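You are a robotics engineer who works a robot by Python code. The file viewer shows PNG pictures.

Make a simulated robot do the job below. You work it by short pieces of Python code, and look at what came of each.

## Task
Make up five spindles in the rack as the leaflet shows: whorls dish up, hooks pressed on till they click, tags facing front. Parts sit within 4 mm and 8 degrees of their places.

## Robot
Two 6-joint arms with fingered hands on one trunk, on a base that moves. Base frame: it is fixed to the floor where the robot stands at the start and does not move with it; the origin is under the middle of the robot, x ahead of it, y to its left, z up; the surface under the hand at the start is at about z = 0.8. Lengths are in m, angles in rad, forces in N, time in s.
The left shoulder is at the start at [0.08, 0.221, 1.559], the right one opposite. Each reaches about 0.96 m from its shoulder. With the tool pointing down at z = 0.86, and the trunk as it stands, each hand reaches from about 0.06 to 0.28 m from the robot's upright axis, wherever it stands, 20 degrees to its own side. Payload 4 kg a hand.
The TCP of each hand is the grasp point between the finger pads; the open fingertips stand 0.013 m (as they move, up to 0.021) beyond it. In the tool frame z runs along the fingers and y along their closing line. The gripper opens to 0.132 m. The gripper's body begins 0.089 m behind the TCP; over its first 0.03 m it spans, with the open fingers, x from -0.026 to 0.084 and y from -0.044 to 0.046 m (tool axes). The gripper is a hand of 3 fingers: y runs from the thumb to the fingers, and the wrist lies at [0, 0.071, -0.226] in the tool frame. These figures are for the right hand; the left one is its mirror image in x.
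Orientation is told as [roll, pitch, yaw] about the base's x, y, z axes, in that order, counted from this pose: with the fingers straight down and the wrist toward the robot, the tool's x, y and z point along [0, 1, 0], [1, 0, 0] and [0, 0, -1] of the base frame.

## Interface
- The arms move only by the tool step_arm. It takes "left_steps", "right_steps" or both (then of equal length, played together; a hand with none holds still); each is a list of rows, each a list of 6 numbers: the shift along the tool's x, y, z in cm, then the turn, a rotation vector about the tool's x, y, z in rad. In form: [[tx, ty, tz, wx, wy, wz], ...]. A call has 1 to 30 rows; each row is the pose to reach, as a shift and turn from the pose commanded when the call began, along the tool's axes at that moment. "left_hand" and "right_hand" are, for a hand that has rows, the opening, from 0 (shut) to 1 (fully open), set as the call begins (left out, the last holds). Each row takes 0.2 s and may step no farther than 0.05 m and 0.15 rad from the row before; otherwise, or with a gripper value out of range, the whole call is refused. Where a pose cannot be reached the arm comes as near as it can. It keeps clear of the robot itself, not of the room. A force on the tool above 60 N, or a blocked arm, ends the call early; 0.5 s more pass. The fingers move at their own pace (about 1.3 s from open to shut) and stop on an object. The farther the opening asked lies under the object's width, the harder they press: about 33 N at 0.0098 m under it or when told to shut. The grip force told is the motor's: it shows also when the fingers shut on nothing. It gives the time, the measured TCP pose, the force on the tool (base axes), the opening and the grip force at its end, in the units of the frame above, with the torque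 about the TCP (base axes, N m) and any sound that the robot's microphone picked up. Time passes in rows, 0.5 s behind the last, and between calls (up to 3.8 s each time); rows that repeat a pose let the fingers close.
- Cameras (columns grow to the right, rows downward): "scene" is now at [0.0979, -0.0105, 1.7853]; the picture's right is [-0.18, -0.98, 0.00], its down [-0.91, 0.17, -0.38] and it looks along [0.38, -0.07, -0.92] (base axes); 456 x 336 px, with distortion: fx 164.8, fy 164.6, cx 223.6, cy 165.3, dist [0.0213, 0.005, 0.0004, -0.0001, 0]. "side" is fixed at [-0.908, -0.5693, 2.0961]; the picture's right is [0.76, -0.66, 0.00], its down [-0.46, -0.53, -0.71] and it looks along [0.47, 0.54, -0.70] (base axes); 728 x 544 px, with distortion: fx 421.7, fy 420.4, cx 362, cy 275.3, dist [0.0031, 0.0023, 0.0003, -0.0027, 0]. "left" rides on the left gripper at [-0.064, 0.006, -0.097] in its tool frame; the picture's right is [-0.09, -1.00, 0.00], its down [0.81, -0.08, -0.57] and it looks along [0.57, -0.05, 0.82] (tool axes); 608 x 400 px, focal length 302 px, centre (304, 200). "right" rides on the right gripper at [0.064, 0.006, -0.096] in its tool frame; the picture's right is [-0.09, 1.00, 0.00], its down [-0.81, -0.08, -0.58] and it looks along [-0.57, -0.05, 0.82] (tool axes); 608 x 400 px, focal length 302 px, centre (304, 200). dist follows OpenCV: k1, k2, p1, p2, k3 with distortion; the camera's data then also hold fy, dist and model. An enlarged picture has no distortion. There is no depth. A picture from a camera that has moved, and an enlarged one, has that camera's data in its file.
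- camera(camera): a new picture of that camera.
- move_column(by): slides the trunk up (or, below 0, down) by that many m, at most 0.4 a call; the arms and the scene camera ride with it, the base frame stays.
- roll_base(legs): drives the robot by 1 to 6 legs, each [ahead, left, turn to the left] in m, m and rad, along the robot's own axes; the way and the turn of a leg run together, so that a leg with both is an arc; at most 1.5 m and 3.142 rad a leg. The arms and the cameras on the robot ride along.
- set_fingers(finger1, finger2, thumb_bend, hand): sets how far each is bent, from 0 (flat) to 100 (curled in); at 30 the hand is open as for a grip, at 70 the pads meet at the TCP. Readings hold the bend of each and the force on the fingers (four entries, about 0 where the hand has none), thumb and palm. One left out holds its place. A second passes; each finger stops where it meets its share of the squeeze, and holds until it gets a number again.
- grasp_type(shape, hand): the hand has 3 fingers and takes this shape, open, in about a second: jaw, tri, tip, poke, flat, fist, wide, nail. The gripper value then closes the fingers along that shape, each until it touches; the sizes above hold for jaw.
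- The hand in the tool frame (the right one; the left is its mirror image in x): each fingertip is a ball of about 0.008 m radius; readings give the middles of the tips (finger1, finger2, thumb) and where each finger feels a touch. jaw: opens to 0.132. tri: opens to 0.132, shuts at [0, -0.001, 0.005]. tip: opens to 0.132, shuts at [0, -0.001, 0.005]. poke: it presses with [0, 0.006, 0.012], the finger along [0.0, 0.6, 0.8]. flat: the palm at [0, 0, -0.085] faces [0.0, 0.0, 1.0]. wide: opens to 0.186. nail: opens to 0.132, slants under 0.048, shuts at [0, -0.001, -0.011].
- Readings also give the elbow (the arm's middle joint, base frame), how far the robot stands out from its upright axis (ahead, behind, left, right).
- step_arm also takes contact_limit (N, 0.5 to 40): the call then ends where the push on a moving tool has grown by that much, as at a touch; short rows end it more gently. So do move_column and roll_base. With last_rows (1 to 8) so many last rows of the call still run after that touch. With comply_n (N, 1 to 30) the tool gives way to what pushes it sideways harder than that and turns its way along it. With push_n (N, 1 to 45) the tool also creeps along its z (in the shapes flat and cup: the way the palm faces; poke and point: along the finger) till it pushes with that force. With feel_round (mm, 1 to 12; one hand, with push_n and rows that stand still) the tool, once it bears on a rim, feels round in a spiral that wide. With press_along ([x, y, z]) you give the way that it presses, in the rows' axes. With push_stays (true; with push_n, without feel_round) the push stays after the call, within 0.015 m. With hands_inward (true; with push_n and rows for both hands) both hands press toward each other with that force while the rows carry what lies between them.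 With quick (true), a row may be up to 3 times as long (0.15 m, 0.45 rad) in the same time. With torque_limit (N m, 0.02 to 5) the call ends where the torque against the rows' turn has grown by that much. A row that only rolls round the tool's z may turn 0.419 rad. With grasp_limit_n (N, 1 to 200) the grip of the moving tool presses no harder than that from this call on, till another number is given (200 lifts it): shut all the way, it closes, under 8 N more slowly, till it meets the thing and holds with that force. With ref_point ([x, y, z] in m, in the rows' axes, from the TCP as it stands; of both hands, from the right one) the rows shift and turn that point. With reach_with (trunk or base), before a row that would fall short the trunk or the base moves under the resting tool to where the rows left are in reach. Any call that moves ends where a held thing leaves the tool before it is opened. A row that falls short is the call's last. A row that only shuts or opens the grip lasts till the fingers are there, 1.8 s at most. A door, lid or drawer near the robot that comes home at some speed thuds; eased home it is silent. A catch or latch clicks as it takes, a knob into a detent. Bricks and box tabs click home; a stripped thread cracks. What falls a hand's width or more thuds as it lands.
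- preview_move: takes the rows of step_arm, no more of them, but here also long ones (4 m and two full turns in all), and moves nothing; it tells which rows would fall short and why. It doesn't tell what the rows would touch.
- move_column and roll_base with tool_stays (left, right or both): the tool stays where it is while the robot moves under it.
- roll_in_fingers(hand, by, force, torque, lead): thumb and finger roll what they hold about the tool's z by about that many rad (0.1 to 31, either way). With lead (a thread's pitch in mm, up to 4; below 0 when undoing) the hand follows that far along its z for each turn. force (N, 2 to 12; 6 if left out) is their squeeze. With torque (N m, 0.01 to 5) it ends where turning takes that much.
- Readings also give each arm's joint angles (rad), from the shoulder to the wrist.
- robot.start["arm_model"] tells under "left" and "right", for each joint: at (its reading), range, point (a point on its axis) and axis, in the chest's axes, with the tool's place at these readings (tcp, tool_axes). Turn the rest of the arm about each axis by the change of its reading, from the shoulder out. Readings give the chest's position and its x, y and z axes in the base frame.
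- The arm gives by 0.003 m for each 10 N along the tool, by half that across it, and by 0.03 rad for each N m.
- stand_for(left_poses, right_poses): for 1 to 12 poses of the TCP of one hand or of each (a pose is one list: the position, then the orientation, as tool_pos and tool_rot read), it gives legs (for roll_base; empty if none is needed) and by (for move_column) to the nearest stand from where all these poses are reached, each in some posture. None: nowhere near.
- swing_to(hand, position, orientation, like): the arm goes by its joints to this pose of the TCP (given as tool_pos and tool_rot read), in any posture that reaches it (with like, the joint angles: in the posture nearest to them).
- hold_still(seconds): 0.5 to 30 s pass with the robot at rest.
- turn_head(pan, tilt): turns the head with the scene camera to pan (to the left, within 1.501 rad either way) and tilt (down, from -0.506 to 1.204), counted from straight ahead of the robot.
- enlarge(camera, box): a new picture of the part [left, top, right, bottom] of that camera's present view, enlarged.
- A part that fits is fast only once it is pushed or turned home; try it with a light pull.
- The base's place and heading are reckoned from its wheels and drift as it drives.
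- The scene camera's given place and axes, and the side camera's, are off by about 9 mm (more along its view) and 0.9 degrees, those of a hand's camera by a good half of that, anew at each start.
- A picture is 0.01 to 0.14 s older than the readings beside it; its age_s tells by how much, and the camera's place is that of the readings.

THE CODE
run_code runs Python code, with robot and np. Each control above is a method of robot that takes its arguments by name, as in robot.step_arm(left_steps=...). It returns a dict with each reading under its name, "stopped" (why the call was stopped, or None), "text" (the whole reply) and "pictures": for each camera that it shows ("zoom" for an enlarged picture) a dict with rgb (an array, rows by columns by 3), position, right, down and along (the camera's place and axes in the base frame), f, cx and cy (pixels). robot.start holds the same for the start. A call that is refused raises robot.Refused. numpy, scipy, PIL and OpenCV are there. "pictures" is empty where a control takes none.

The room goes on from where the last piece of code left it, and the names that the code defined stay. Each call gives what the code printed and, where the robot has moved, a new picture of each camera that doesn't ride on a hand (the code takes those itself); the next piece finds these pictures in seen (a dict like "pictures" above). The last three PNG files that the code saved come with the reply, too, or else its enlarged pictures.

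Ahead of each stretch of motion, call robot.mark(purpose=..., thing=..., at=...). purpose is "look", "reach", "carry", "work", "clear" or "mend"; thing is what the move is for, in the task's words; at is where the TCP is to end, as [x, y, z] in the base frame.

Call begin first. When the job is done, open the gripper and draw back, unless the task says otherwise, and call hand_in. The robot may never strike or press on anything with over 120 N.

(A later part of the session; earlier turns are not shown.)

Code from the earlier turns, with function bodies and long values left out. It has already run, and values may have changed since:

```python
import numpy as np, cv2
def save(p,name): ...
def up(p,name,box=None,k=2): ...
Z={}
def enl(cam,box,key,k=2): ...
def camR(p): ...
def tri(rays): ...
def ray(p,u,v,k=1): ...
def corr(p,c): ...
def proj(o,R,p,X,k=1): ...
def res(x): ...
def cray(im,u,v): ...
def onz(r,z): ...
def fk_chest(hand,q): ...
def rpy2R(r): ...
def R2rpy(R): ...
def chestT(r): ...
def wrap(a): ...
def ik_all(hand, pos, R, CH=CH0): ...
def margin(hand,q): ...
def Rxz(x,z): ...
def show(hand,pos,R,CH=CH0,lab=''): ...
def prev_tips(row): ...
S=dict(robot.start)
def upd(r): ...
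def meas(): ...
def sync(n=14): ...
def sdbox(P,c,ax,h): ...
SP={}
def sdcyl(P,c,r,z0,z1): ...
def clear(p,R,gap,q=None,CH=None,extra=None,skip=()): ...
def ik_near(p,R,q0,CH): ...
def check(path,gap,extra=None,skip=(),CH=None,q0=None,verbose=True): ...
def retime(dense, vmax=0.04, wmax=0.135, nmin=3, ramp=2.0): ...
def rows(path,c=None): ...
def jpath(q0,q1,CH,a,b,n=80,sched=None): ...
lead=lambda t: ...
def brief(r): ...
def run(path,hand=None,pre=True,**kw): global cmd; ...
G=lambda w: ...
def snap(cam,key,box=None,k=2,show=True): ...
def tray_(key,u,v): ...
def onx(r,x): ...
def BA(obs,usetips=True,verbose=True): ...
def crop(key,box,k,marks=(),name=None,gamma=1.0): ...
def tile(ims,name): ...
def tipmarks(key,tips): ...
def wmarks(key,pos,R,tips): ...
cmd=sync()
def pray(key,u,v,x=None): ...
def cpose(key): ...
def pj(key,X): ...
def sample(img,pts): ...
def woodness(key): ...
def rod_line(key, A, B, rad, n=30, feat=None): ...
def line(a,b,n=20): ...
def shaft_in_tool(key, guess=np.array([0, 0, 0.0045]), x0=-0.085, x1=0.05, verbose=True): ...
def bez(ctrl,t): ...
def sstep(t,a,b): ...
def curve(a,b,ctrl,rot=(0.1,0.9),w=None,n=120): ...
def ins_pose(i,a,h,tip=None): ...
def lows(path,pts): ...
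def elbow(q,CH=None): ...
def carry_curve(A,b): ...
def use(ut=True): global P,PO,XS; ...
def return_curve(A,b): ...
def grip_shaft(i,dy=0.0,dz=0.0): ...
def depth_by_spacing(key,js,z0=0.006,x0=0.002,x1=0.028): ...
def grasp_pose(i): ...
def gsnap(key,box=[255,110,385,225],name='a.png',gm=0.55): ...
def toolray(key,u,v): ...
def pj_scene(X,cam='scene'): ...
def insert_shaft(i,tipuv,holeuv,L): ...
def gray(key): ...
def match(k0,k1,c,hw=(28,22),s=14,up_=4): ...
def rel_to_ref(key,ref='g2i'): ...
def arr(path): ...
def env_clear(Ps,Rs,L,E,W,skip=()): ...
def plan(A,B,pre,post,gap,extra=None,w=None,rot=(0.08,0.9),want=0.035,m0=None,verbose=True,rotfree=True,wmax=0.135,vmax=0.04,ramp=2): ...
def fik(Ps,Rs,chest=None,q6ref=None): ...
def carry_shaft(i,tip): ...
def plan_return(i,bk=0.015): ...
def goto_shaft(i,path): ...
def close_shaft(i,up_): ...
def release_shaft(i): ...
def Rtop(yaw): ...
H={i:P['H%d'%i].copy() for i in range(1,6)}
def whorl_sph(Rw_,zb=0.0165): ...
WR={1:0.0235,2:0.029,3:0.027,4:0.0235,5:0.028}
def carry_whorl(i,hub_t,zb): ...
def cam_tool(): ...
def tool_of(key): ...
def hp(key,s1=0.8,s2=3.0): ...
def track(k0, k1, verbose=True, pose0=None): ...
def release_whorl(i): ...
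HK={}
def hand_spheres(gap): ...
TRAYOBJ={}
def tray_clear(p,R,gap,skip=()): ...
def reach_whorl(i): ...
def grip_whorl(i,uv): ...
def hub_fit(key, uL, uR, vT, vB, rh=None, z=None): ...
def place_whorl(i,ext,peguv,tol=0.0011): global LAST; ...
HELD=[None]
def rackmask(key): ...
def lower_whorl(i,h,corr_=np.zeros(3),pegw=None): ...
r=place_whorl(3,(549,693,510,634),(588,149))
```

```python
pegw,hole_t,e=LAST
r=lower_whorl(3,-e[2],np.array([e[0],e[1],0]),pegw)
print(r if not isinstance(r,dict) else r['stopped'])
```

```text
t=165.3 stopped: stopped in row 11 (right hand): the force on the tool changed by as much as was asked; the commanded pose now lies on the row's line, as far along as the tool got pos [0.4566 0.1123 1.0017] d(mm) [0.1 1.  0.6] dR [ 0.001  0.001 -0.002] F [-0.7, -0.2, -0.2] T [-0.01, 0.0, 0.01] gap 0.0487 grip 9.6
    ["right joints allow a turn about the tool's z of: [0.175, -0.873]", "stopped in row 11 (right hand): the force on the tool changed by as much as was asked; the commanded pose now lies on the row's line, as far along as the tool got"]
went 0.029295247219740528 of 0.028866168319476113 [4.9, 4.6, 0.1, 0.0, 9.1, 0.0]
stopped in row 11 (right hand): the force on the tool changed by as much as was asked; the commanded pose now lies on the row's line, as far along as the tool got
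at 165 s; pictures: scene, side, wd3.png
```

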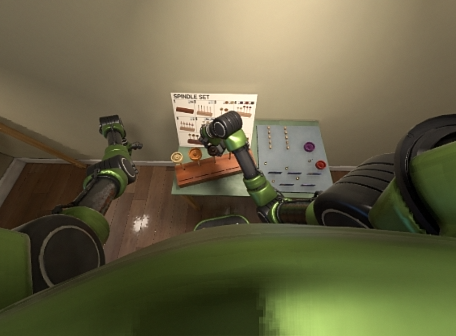

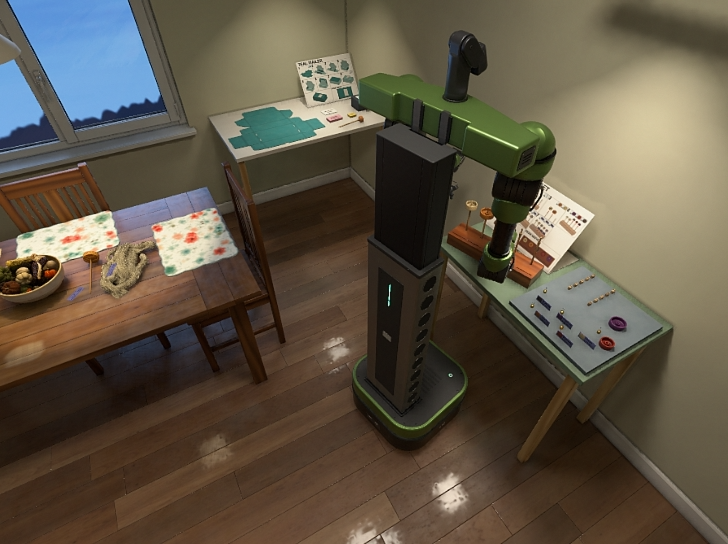

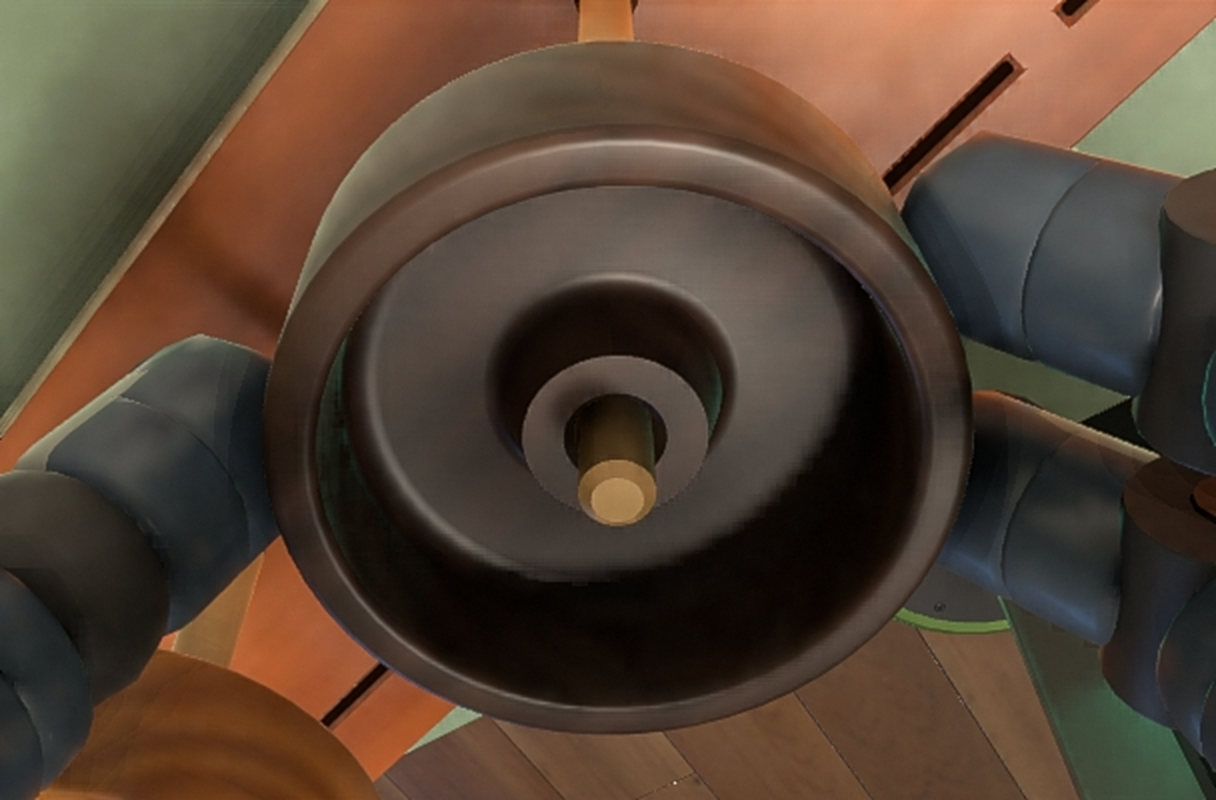

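```python
del TRAYOBJ['wh3']
release_whorl(3)
reach_whorl(4)
```

```text
t=168.3 stopped: None pos [0.4565 0.111  1.033 ] d(mm) [ 0.  -0.3 -0.1] dR [-0.    -0.    -0.002] F [-0.1, 0.1, 0.3] T [0.01, 0.0, -0.02] gap 0.0613 grip 0.2
    ["right joints allow a turn about the tool's z of: [0.175, -0.873]"]
rows 17 elbow 0.125 jm 0.12 dq 0.13 qend [ 1.1   0.18 -0.    1.54  0.69 -1.61  1.77] {'trayparts': 0.044, 'sp3': 0.055, 'sp4': 0.048, 'sp5': 0.038}
t=172.9 stopped: None pos [ 0.3474 -0.4574  0.8662] d(mm) [ 0.   0.3 -1.9] dR [0.001 0.007 0.005] F [0.9, -0.2, 0.5] T [0.03, -0.02, 0.01] gap 0.0587 grip 0.0
    ["right joints allow a turn about the tool's z of: [1.047, -0.698]"]
predicted [623.628  272.2848]
at 173 s; pictures: scene, side, wa4.png
```

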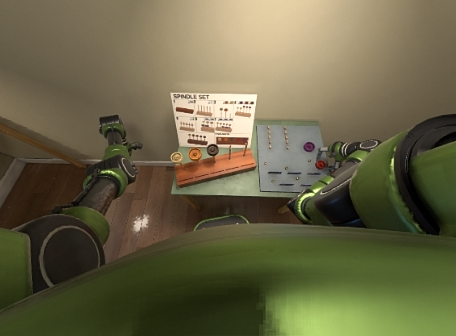

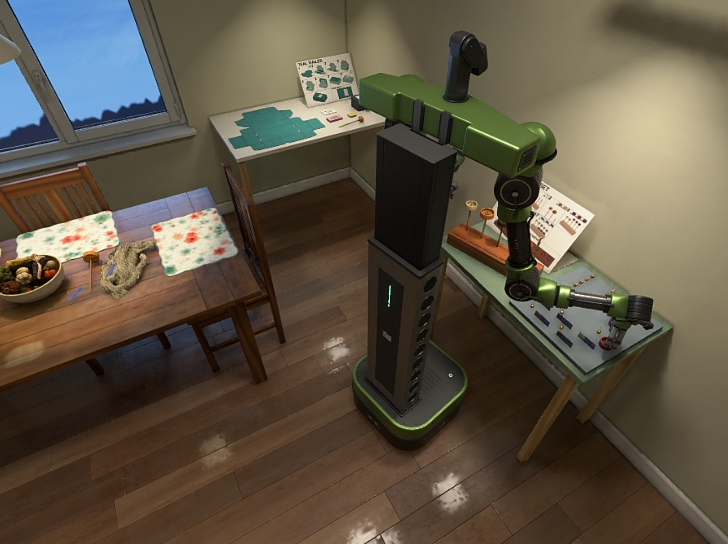

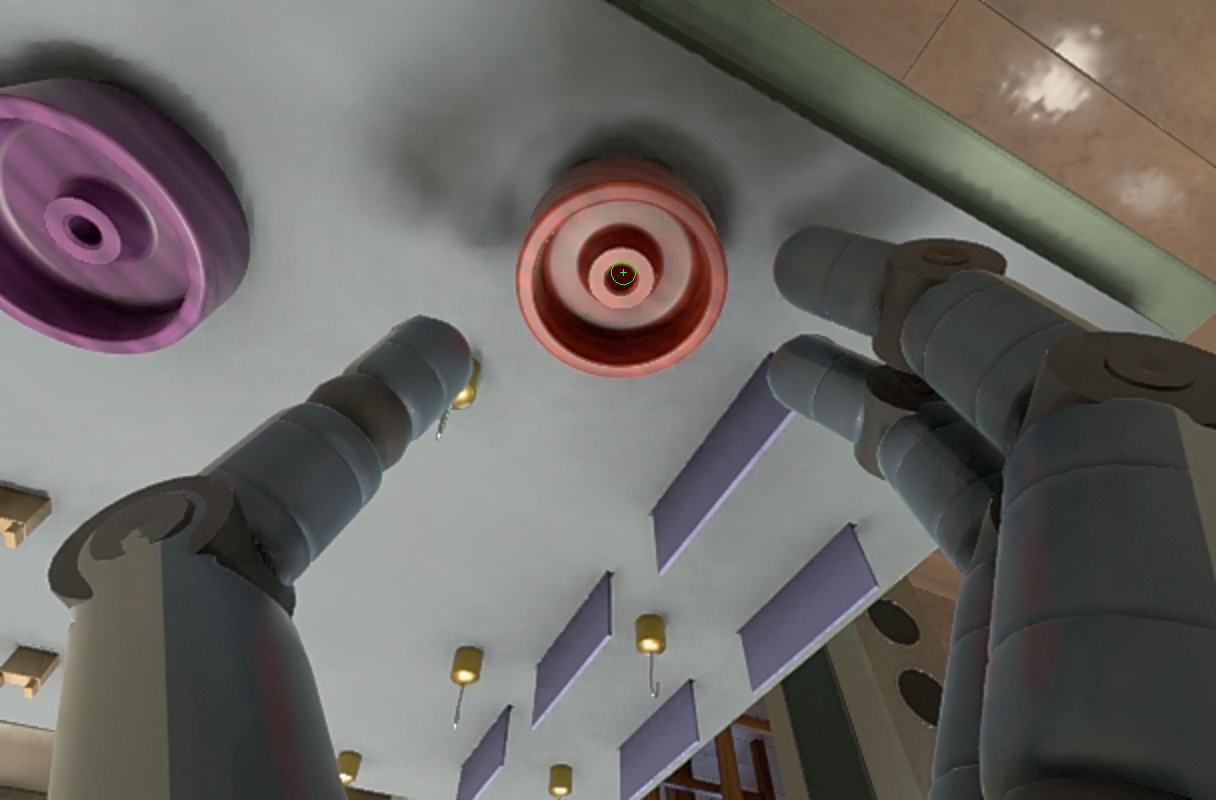

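```python
import inspect
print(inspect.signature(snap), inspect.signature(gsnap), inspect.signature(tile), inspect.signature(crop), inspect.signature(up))
for nm in ['C','D','E','A','B']:
    print(nm, HK[nm], pj('wa4',np.array([HK[nm][0],HK[nm][1],0.835])))
```

```text
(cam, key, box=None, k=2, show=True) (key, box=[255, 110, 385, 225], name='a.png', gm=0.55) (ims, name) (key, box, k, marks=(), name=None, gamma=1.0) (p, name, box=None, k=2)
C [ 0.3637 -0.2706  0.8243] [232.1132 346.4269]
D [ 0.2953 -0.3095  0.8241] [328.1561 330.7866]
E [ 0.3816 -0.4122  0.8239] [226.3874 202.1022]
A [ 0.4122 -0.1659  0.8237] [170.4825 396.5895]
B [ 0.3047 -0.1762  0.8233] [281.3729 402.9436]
at 173 s; pictures: none, as the robot has not moved
```

```python
snap('right','hkC4',[200,312,266,372],k=1,show=False)
snap('right','hkD4',[295,298,361,358],k=1,show=False)
snap('right','hkE4',[195,170,261,230],k=1,show=False)
for k_ in ['hkC4','hkD4','hkE4']: print(Z[k_]['rgb'].shape)
from PIL import Image
ims=[Image.fromarray(Z[k_]['rgb']) for k_ in ['hkC4','hkD4','hkE4']]
W_=sum(i.width for i in ims); Hh=max(i.height for i in ims)
o=Image.new('RGB',(W_,Hh)); x=0
for i in ims: o.paste(i,(x,0)); x+=i.width
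o.save('a.png')
```

```text
(400, 608, 3)
(400, 608, 3)
(400, 608, 3)
at 173 s; pictures: a.png
```

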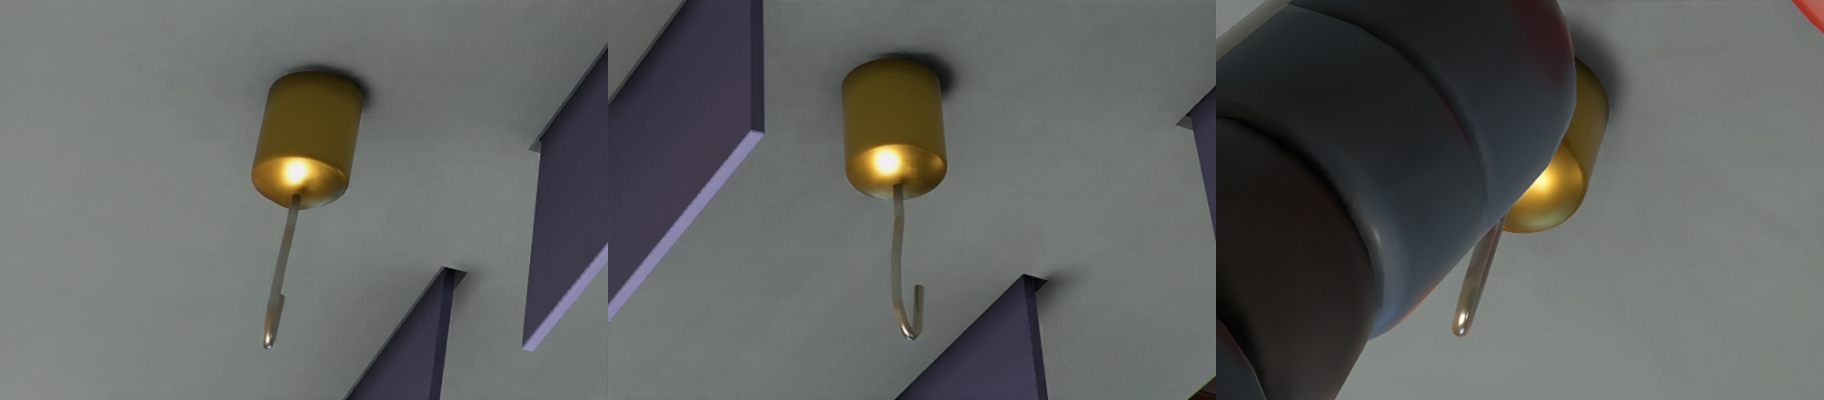

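```python
grip_whorl(4,(621,277))
print(S['right_gap'] if 'right_gap' in S else [k for k in S.keys()][:40])
```

```text
hub in tool [0.0013 0.0004 0.0343]
t=174.1 stopped: None pos [ 0.3489 -0.459   0.8337] d(mm) [ 0.9 -0.3 -0.4] dR [0.001 0.007 0.005] F [0.0, 0.4, -0.2] T [0.01, 0.0, 0.02] gap 0.0587 grip 0.1
    ["right joints allow a turn about the tool's z of: [1.047, -0.873]"]
t=175.8 stopped: None pos [ 0.3486 -0.4587  0.8334] d(mm) [ 0.6  0.  -0.7] dR [0.001 0.007 0.005] F [-0.3, 0.8, 1.2] T [-0.01, -0.02, 0.02] gap 0.0422 grip 9.7
    ["right joints allow a turn about the tool's z of: [1.047, -0.873]"]
[[0.0122, 0.0286, 0.0051], [-0.0116, 0.0283, 0.0049], [0.0006, -0.0301, 0.0034]] [4.3, 4.3, 0.1, 0.0, 8.6, 0.0] [[0.009, 0.0218, 0.0044], [-0.0089, 0.0228, 0.0046], [0.0002, -0.0231, 0.0043]]
['stopped', 'text', 'clock', 'left_tool_pos', 'left_tool_rot', 'left_force', 'left_wrist_torque', 'left_finger_gap', 'left_grip_force', 'left_shape', 'left_bend', 'left_finger forces', 'left_fingertips', 'left_joint angles', 'left_elbow', 'right_tool_pos', 'right_tool_rot', 'right_force', 'right_wrist_torque', 'right_finger_gap', 'right_grip_force', 'right_shape', 'right_bend', 'right_finger forces', 'right_fingertips', 'right_joint angles', 'right_elbow', 'trunk travel left (down, up)', 'robot x, y, heading', 'stands out', 'chest position', 'chest axes', 'head pan, tilt', 'pictures', 'arm_model', "right joints allow a turn about the tool's z of", 'left_mean force', 'right_mean force', 'right_touch', 'stopped in row 16 (right hand)']
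at 176 s; pictures: scene, side, wg4.png
```

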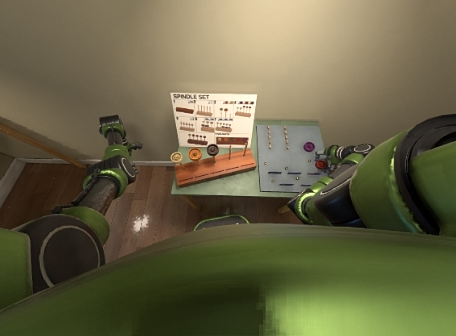

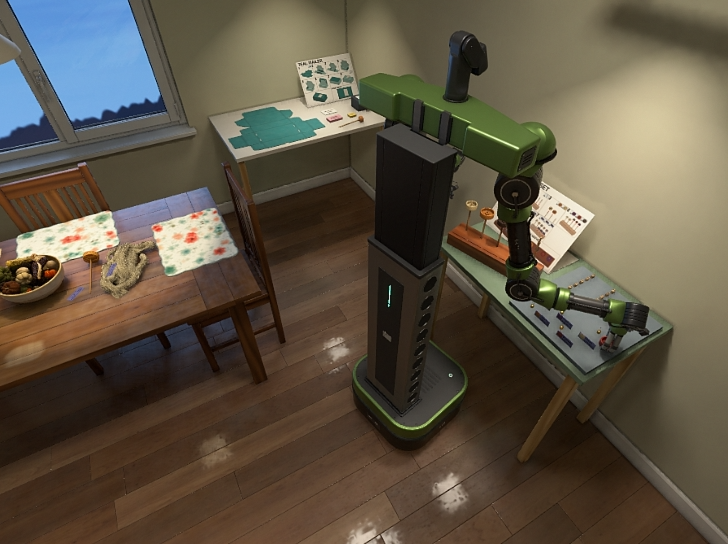

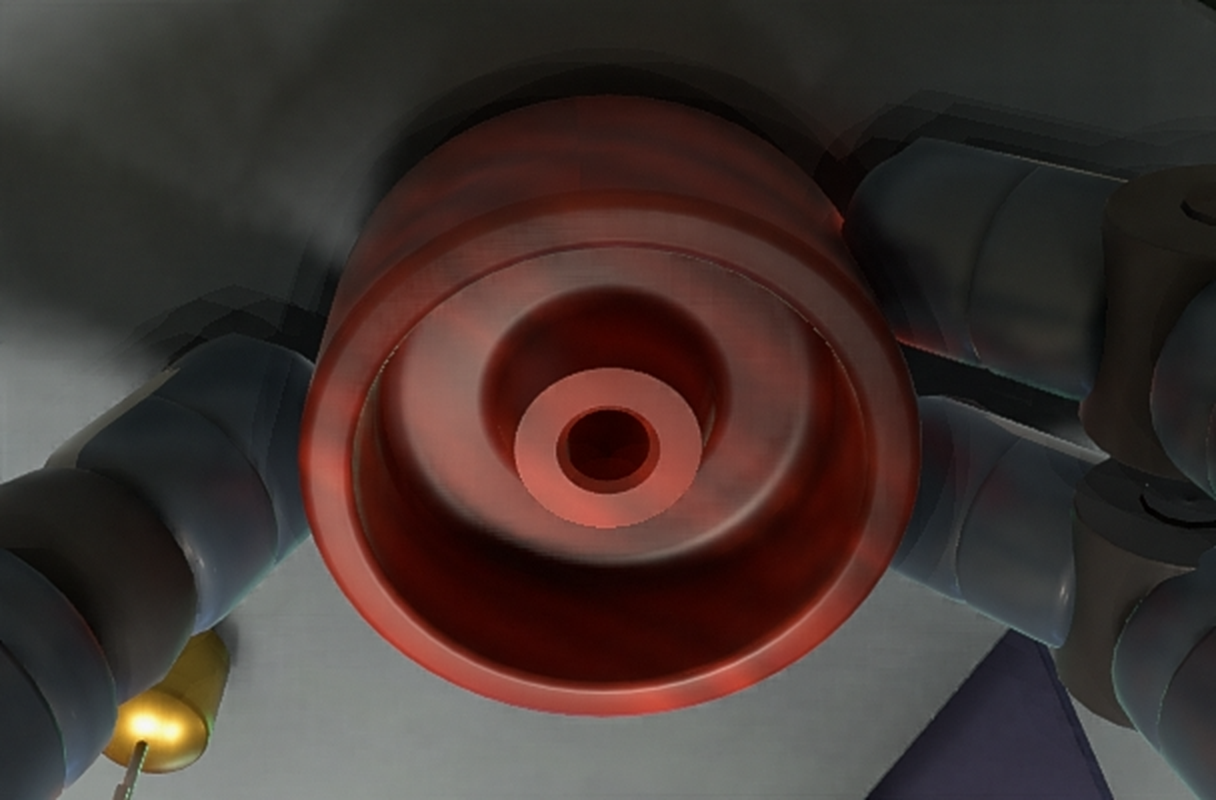

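```python
HELD[0]=WR[4]
carry_whorl(4,np.array([0.0,0.0]),0.0175)
```

```text
rows 16 elbow 0.071 jm 0.13 dq 0.16 qend [-0.26 -0.    0.    2.28  0.33 -1.66  2.75] {'trayparts': 0.04, 'sp3': 0.036, 'sp4': 0.02, 'sp5': 0.04}
t=179.6 stopped: None pos [0.4382 0.0513 1.0354] d(mm) [0.5 0.3 1.1] dR [ 0.002 -0.002  0.002] F [0.0, 0.0, -1.0] T [-0.02, 0.01, 0.03] gap 0.0424 grip 10.6
    ["right joints allow a turn about the tool's z of: [0.175, -0.698]"]
[[0.0122, 0.0286, 0.0051], [-0.0116, 0.0283, 0.0049], [0.0006, -0.0301, 0.0034]] [4.3, 4.3, 0.0, 0.0, 8.5, 0.1] [[0.0098, 0.0222, 0.0058], [-0.0089, 0.0222, 0.0052], [0.0, -0.0237, 0.0045]]
at 180 s; pictures: scene, side, wp4z.png, wp4c.png
```

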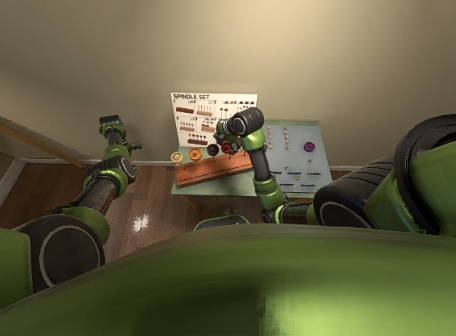

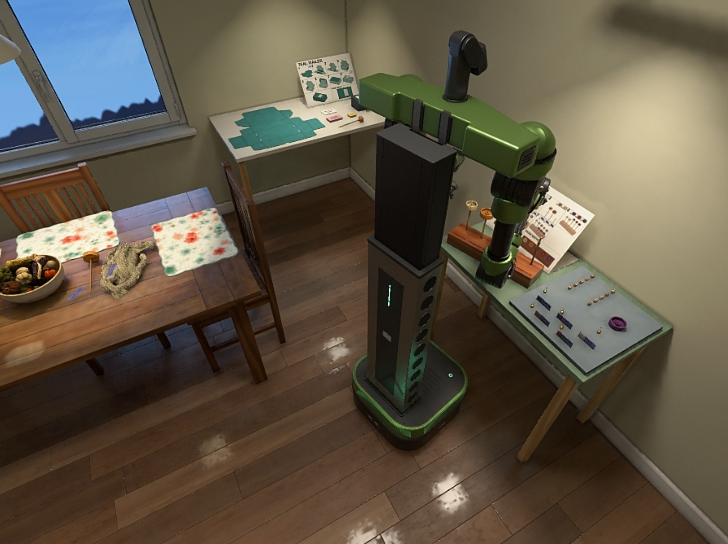

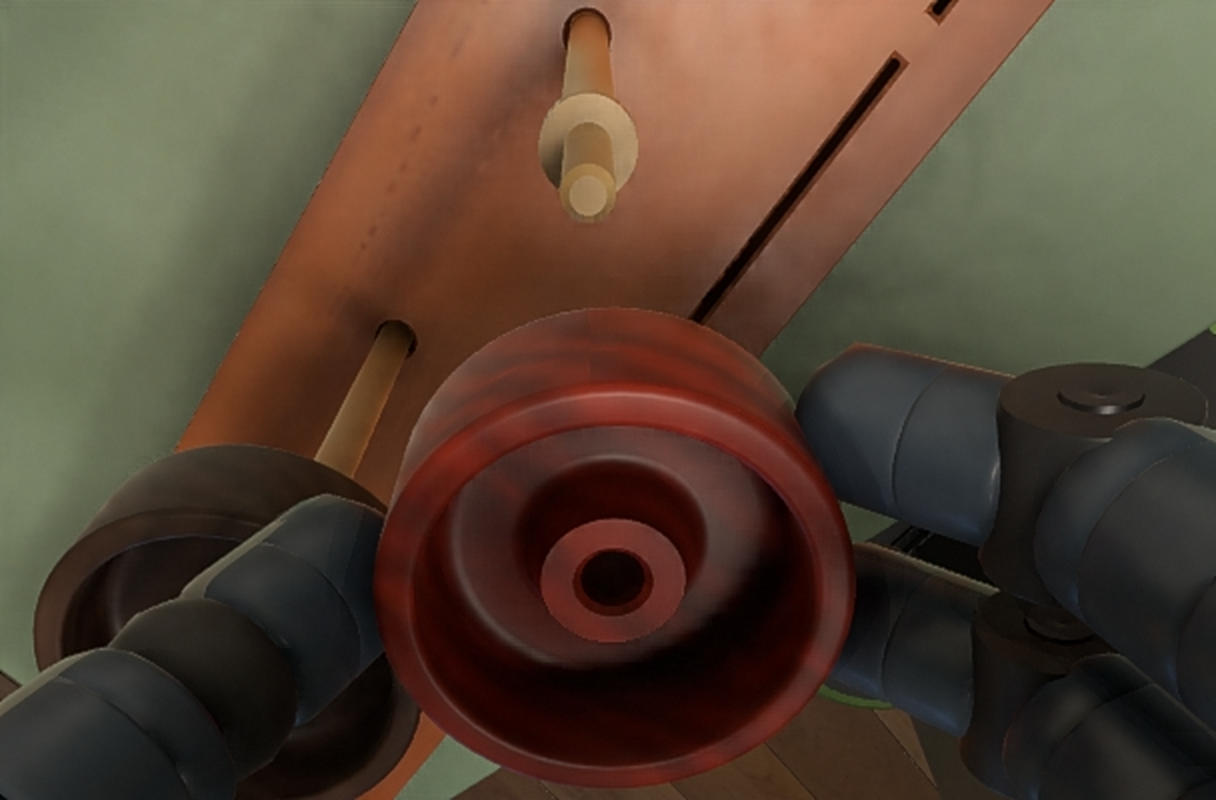

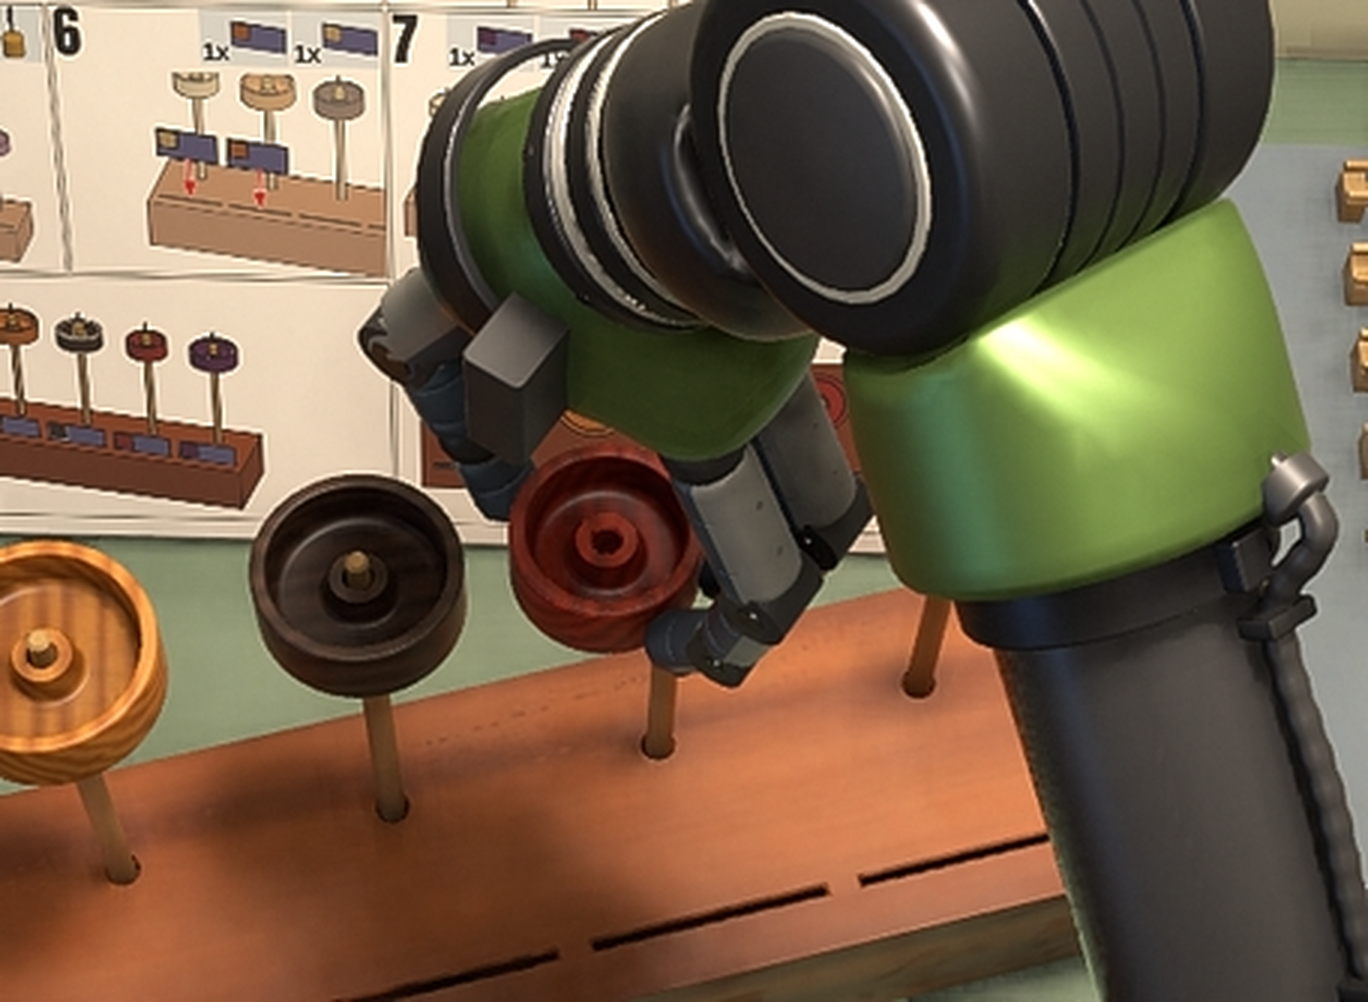

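```python
r=place_whorl(4,(541,686,518,642),(587,196))
pegw,hole_t,e=LAST
if r is None and cmd[0][2]>1.02 and np.hypot(e[0],e[1])<0.0018:
    r=lower_whorl(4,-e[2],np.array([e[0],e[1],0]),pegw)
```

```text
hub [-0.0003  0.     -0.0001] [-0.  0.  0. -0.] peg [0.4596 0.0294 1.0088] lean [ 0.3 -0.2]
clear at the end {'sp3': 0.026}
t=181.4 stopped: None pos [0.4607 0.0283 1.028 ] d(mm) [ 0.6 -0.2 -1.1] dR [ 0.002 -0.002  0.002] F [-0.7, 0.3, 0.5] T [-0.04, -0.01, -0.01] gap 0.0424 grip 10.1
    ["right joints allow a turn about the tool's z of: [0.349, -0.698]"]
track n 1707 corr 0.98 dx [ 0.83  0.3  -0.53] drot [-0.0002 -0.0007 -0.0012]
peg - hole (base, mm) [-0.15 -0.16 -2.84]
t=184.4 stopped: stopped in row 11 (right hand): the force on the tool changed by as much as was asked; the commanded pose now lies on the row's line, as far along as the tool got pos [0.4605 0.0287 0.9995] d(mm) [ 0.7 -0.3 -0.6] dR [ 0.002 -0.002  0.002] F [0.1, 0.1, -0.5] T [-0.02, 0.04, 0.02] gap 0.0424 grip 10.2
    ["right joints allow a turn about the tool's z of: [0.349, -0.873]", "stopped in row 11 (right hand): the force on the tool changed by as much as was asked; the commanded pose now lies on the row's line, as far along as the tool got"]
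went 0.02901198149222628 of 0.028342711688928466 [4.7, 4.7, 0.1, 0.0, 9.3, 0.0]
at 184 s; pictures: scene, side, wd4.png
```

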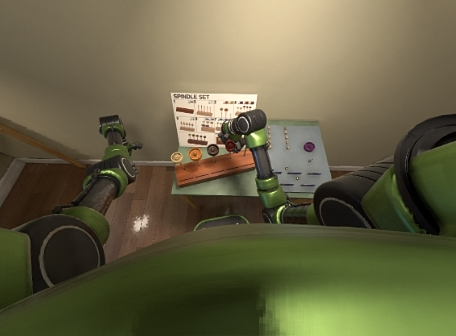

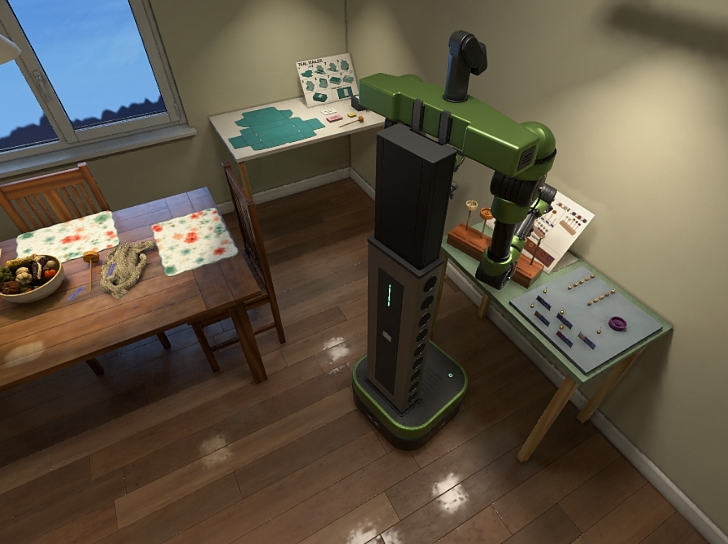

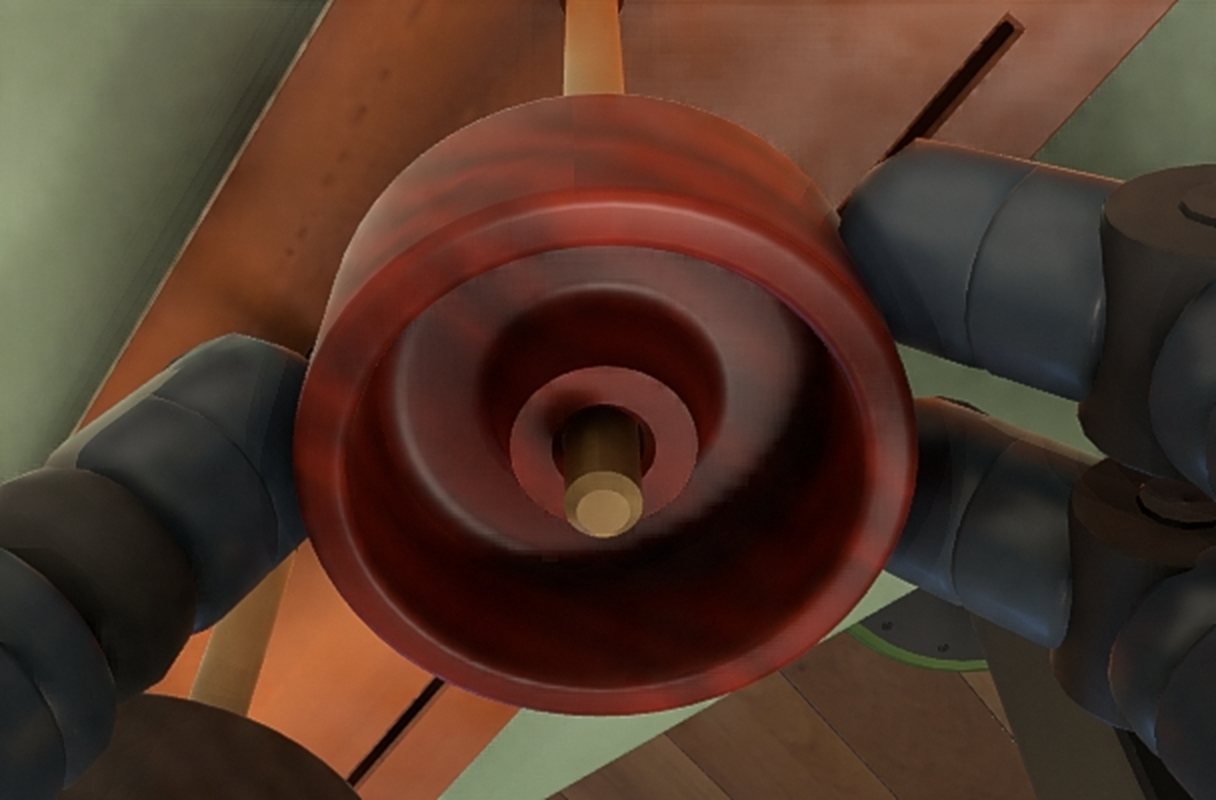

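```python
del TRAYOBJ['wh4']
release_whorl(4)
reach_whorl(5)
```

```text
t=186.7 stopped: None pos [0.459  0.0281 1.0315] d(mm) [-0.8 -0.9 -0.6] dR [ 0.001 -0.003  0.002] F [0.9, 0.1, 0.0] T [0.02, -0.01, 0.02] gap 0.0547 grip 0.1
    ["right joints allow a turn about the tool's z of: [0.349, -0.698]"]
rows 15 elbow 0.122 jm 0.18 dq 0.16 qend [ 0.88  0.39 -0.    1.25  0.69 -1.59  1.65] {'trayparts': 0.042, 'sp4': 0.05, 'sp5': 0.039}
t=190.8 stopped: None pos [ 0.4656 -0.4408  0.8689] d(mm) [-0.2 -0.8  0.8] dR [-0.001  0.005 -0.002] F [-0.5, 0.0, 0.0] T [-0.02, 0.01, 0.03] gap 0.067 grip 0.1
    ["right joints allow a turn about the tool's z of: [1.222, -0.873]"]
predicted [616.1987 277.2198]
at 191 s; pictures: scene, side, wa5.png
```

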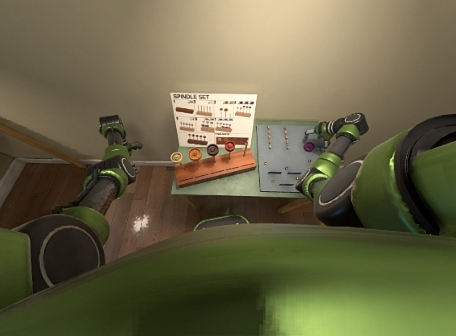

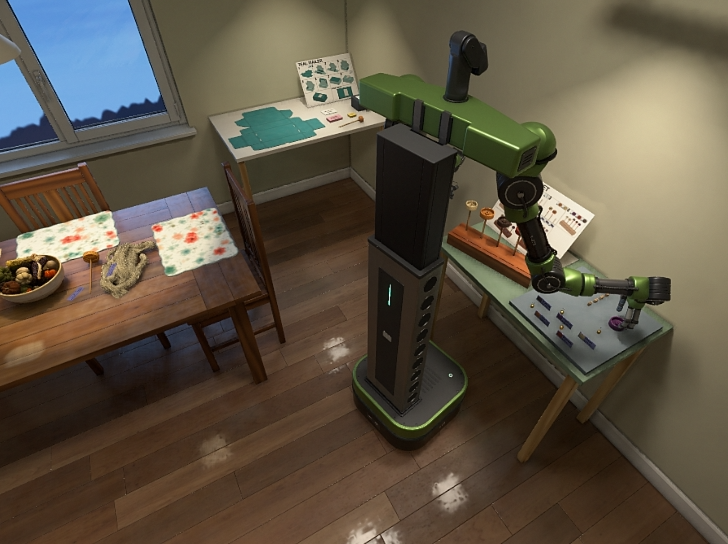

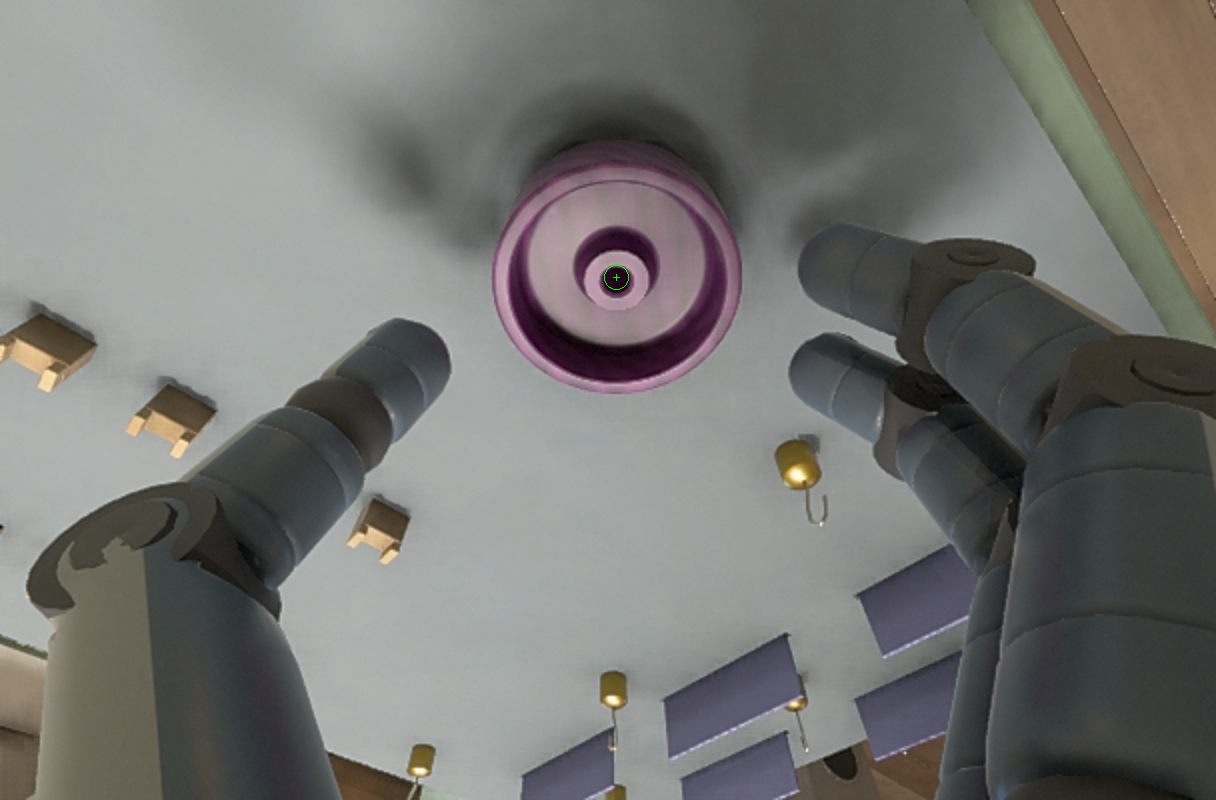

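```python
snap('right','hkE5',[368,210,434,270],k=1,show=False)
snap('right','hkC5',[273,325,339,385],k=1,show=False)
snap('right','hkD5',[366,325,432,385],k=1,show=False)
snap('right','hkA5',[178,350,244,400],k=1,show=False)
def row(keys,name='a.png',k=1):
    ims=[Image.fromarray(Z[k_]['rgb']) for k_ in keys]
    ims=[i.resize((int(i.width*k),int(i.height*k)),Image.LANCZOS) for i in ims]
    W_=sum(i.width for i in ims); Hh=max(i.height for i in ims)
    o=Image.new('RGB',(W_,Hh)); x=0
    for i in ims: o.paste(i,(x,0)); x+=i.width
    o.save(name)
row(['hkE5','hkC5','hkD5'])
grip_whorl(5,(616,280))
```

```text
hub in tool [ 0.0001 -0.0009  0.0357]
t=191.9 stopped: None pos [ 0.4666 -0.4403  0.8335] d(mm) [-0.4 -0.8 -0.6] dR [ 0.001  0.005 -0.002] F [-0.4, -0.2, -0.1] T [0.01, 0.02, -0.02] gap 0.067 grip 0.0
    ["right joints allow a turn about the tool's z of: [1.222, -4.712]"]
t=193.5 stopped: None pos [ 0.4666 -0.4403  0.8336] d(mm) [-0.4 -0.8 -0.5] dR [-0.001  0.005 -0.002] F [0.2, 0.6, -0.2] T [0.01, 0.01, 0.0] gap 0.0511 grip 9.8
    ["right joints allow a turn about the tool's z of: [1.222, -4.712]"]
[[0.0124, 0.0328, 0.005], [-0.0114, 0.0332, 0.0039], [0.0002, -0.0339, 0.0032]] [4.4, 4.5, 0.1, 0.1, 8.8, 0.0] [[0.0092, 0.0281, 0.0052], [-0.0098, 0.0285, 0.0051], [0.0001, -0.0269, 0.0044]]
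at 194 s; pictures: scene, side, a.png, wg5.png
```

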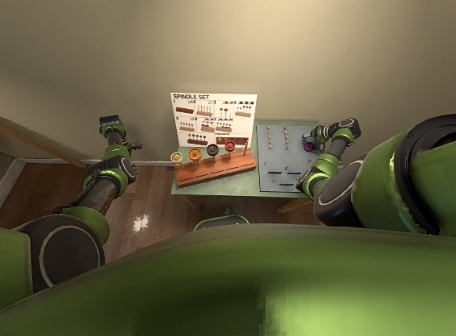

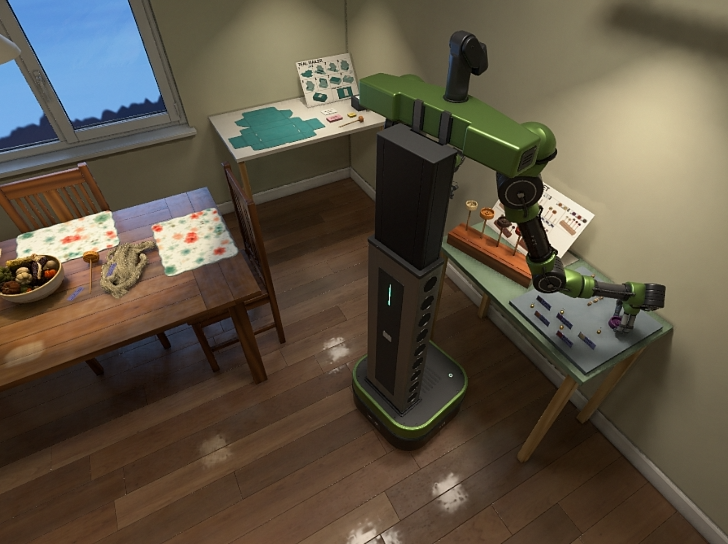

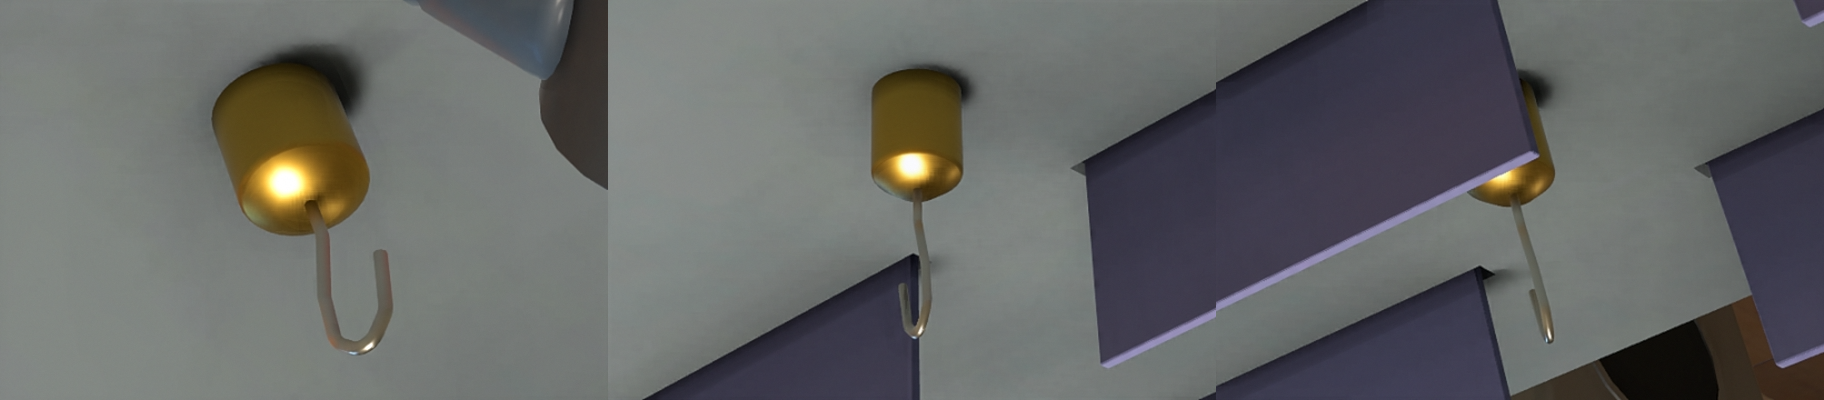

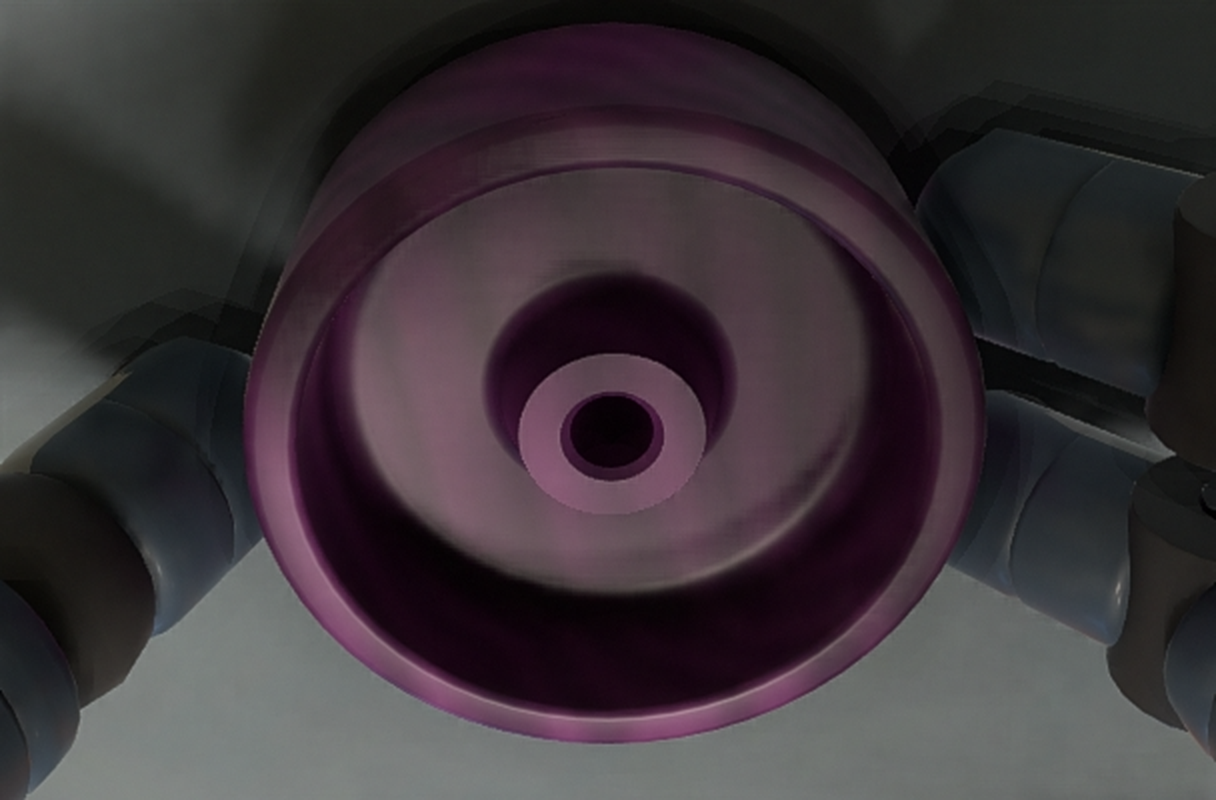

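```python
HELD[0]=WR[5]
carry_whorl(5,np.array([0.0,0.0]),0.0175)
```

```text
rows 14 elbow 0.103 jm 0.21 dq 0.19 qend [-0.05 -0.03  0.    2.32  0.36 -1.67  2.71] {'trayparts': 0.042, 'sp4': 0.04, 'sp5': 0.015}
t=197.4 stopped: None pos [ 0.4451 -0.0244  1.0346] d(mm) [ 1.  -0.3  0.3] dR [ 0.001  0.005 -0.004] F [0.5, -0.1, -0.2] T [-0.02, 0.02, 0.03] gap 0.0505 grip 10.0
    ["right joints allow a turn about the tool's z of: [0.349, -0.698]"]
[[0.0124, 0.0328, 0.005], [-0.0114, 0.0332, 0.0039], [0.0002, -0.0339, 0.0032]] [4.3, 4.3, 0.0, 0.0, 8.7, 0.0] [[0.0087, 0.0278, 0.0044], [-0.0096, 0.027, 0.0046], [-0.0006, -0.0276, 0.0034]]
at 197 s; pictures: scene, side, wp5z.png, wp5c.png
```

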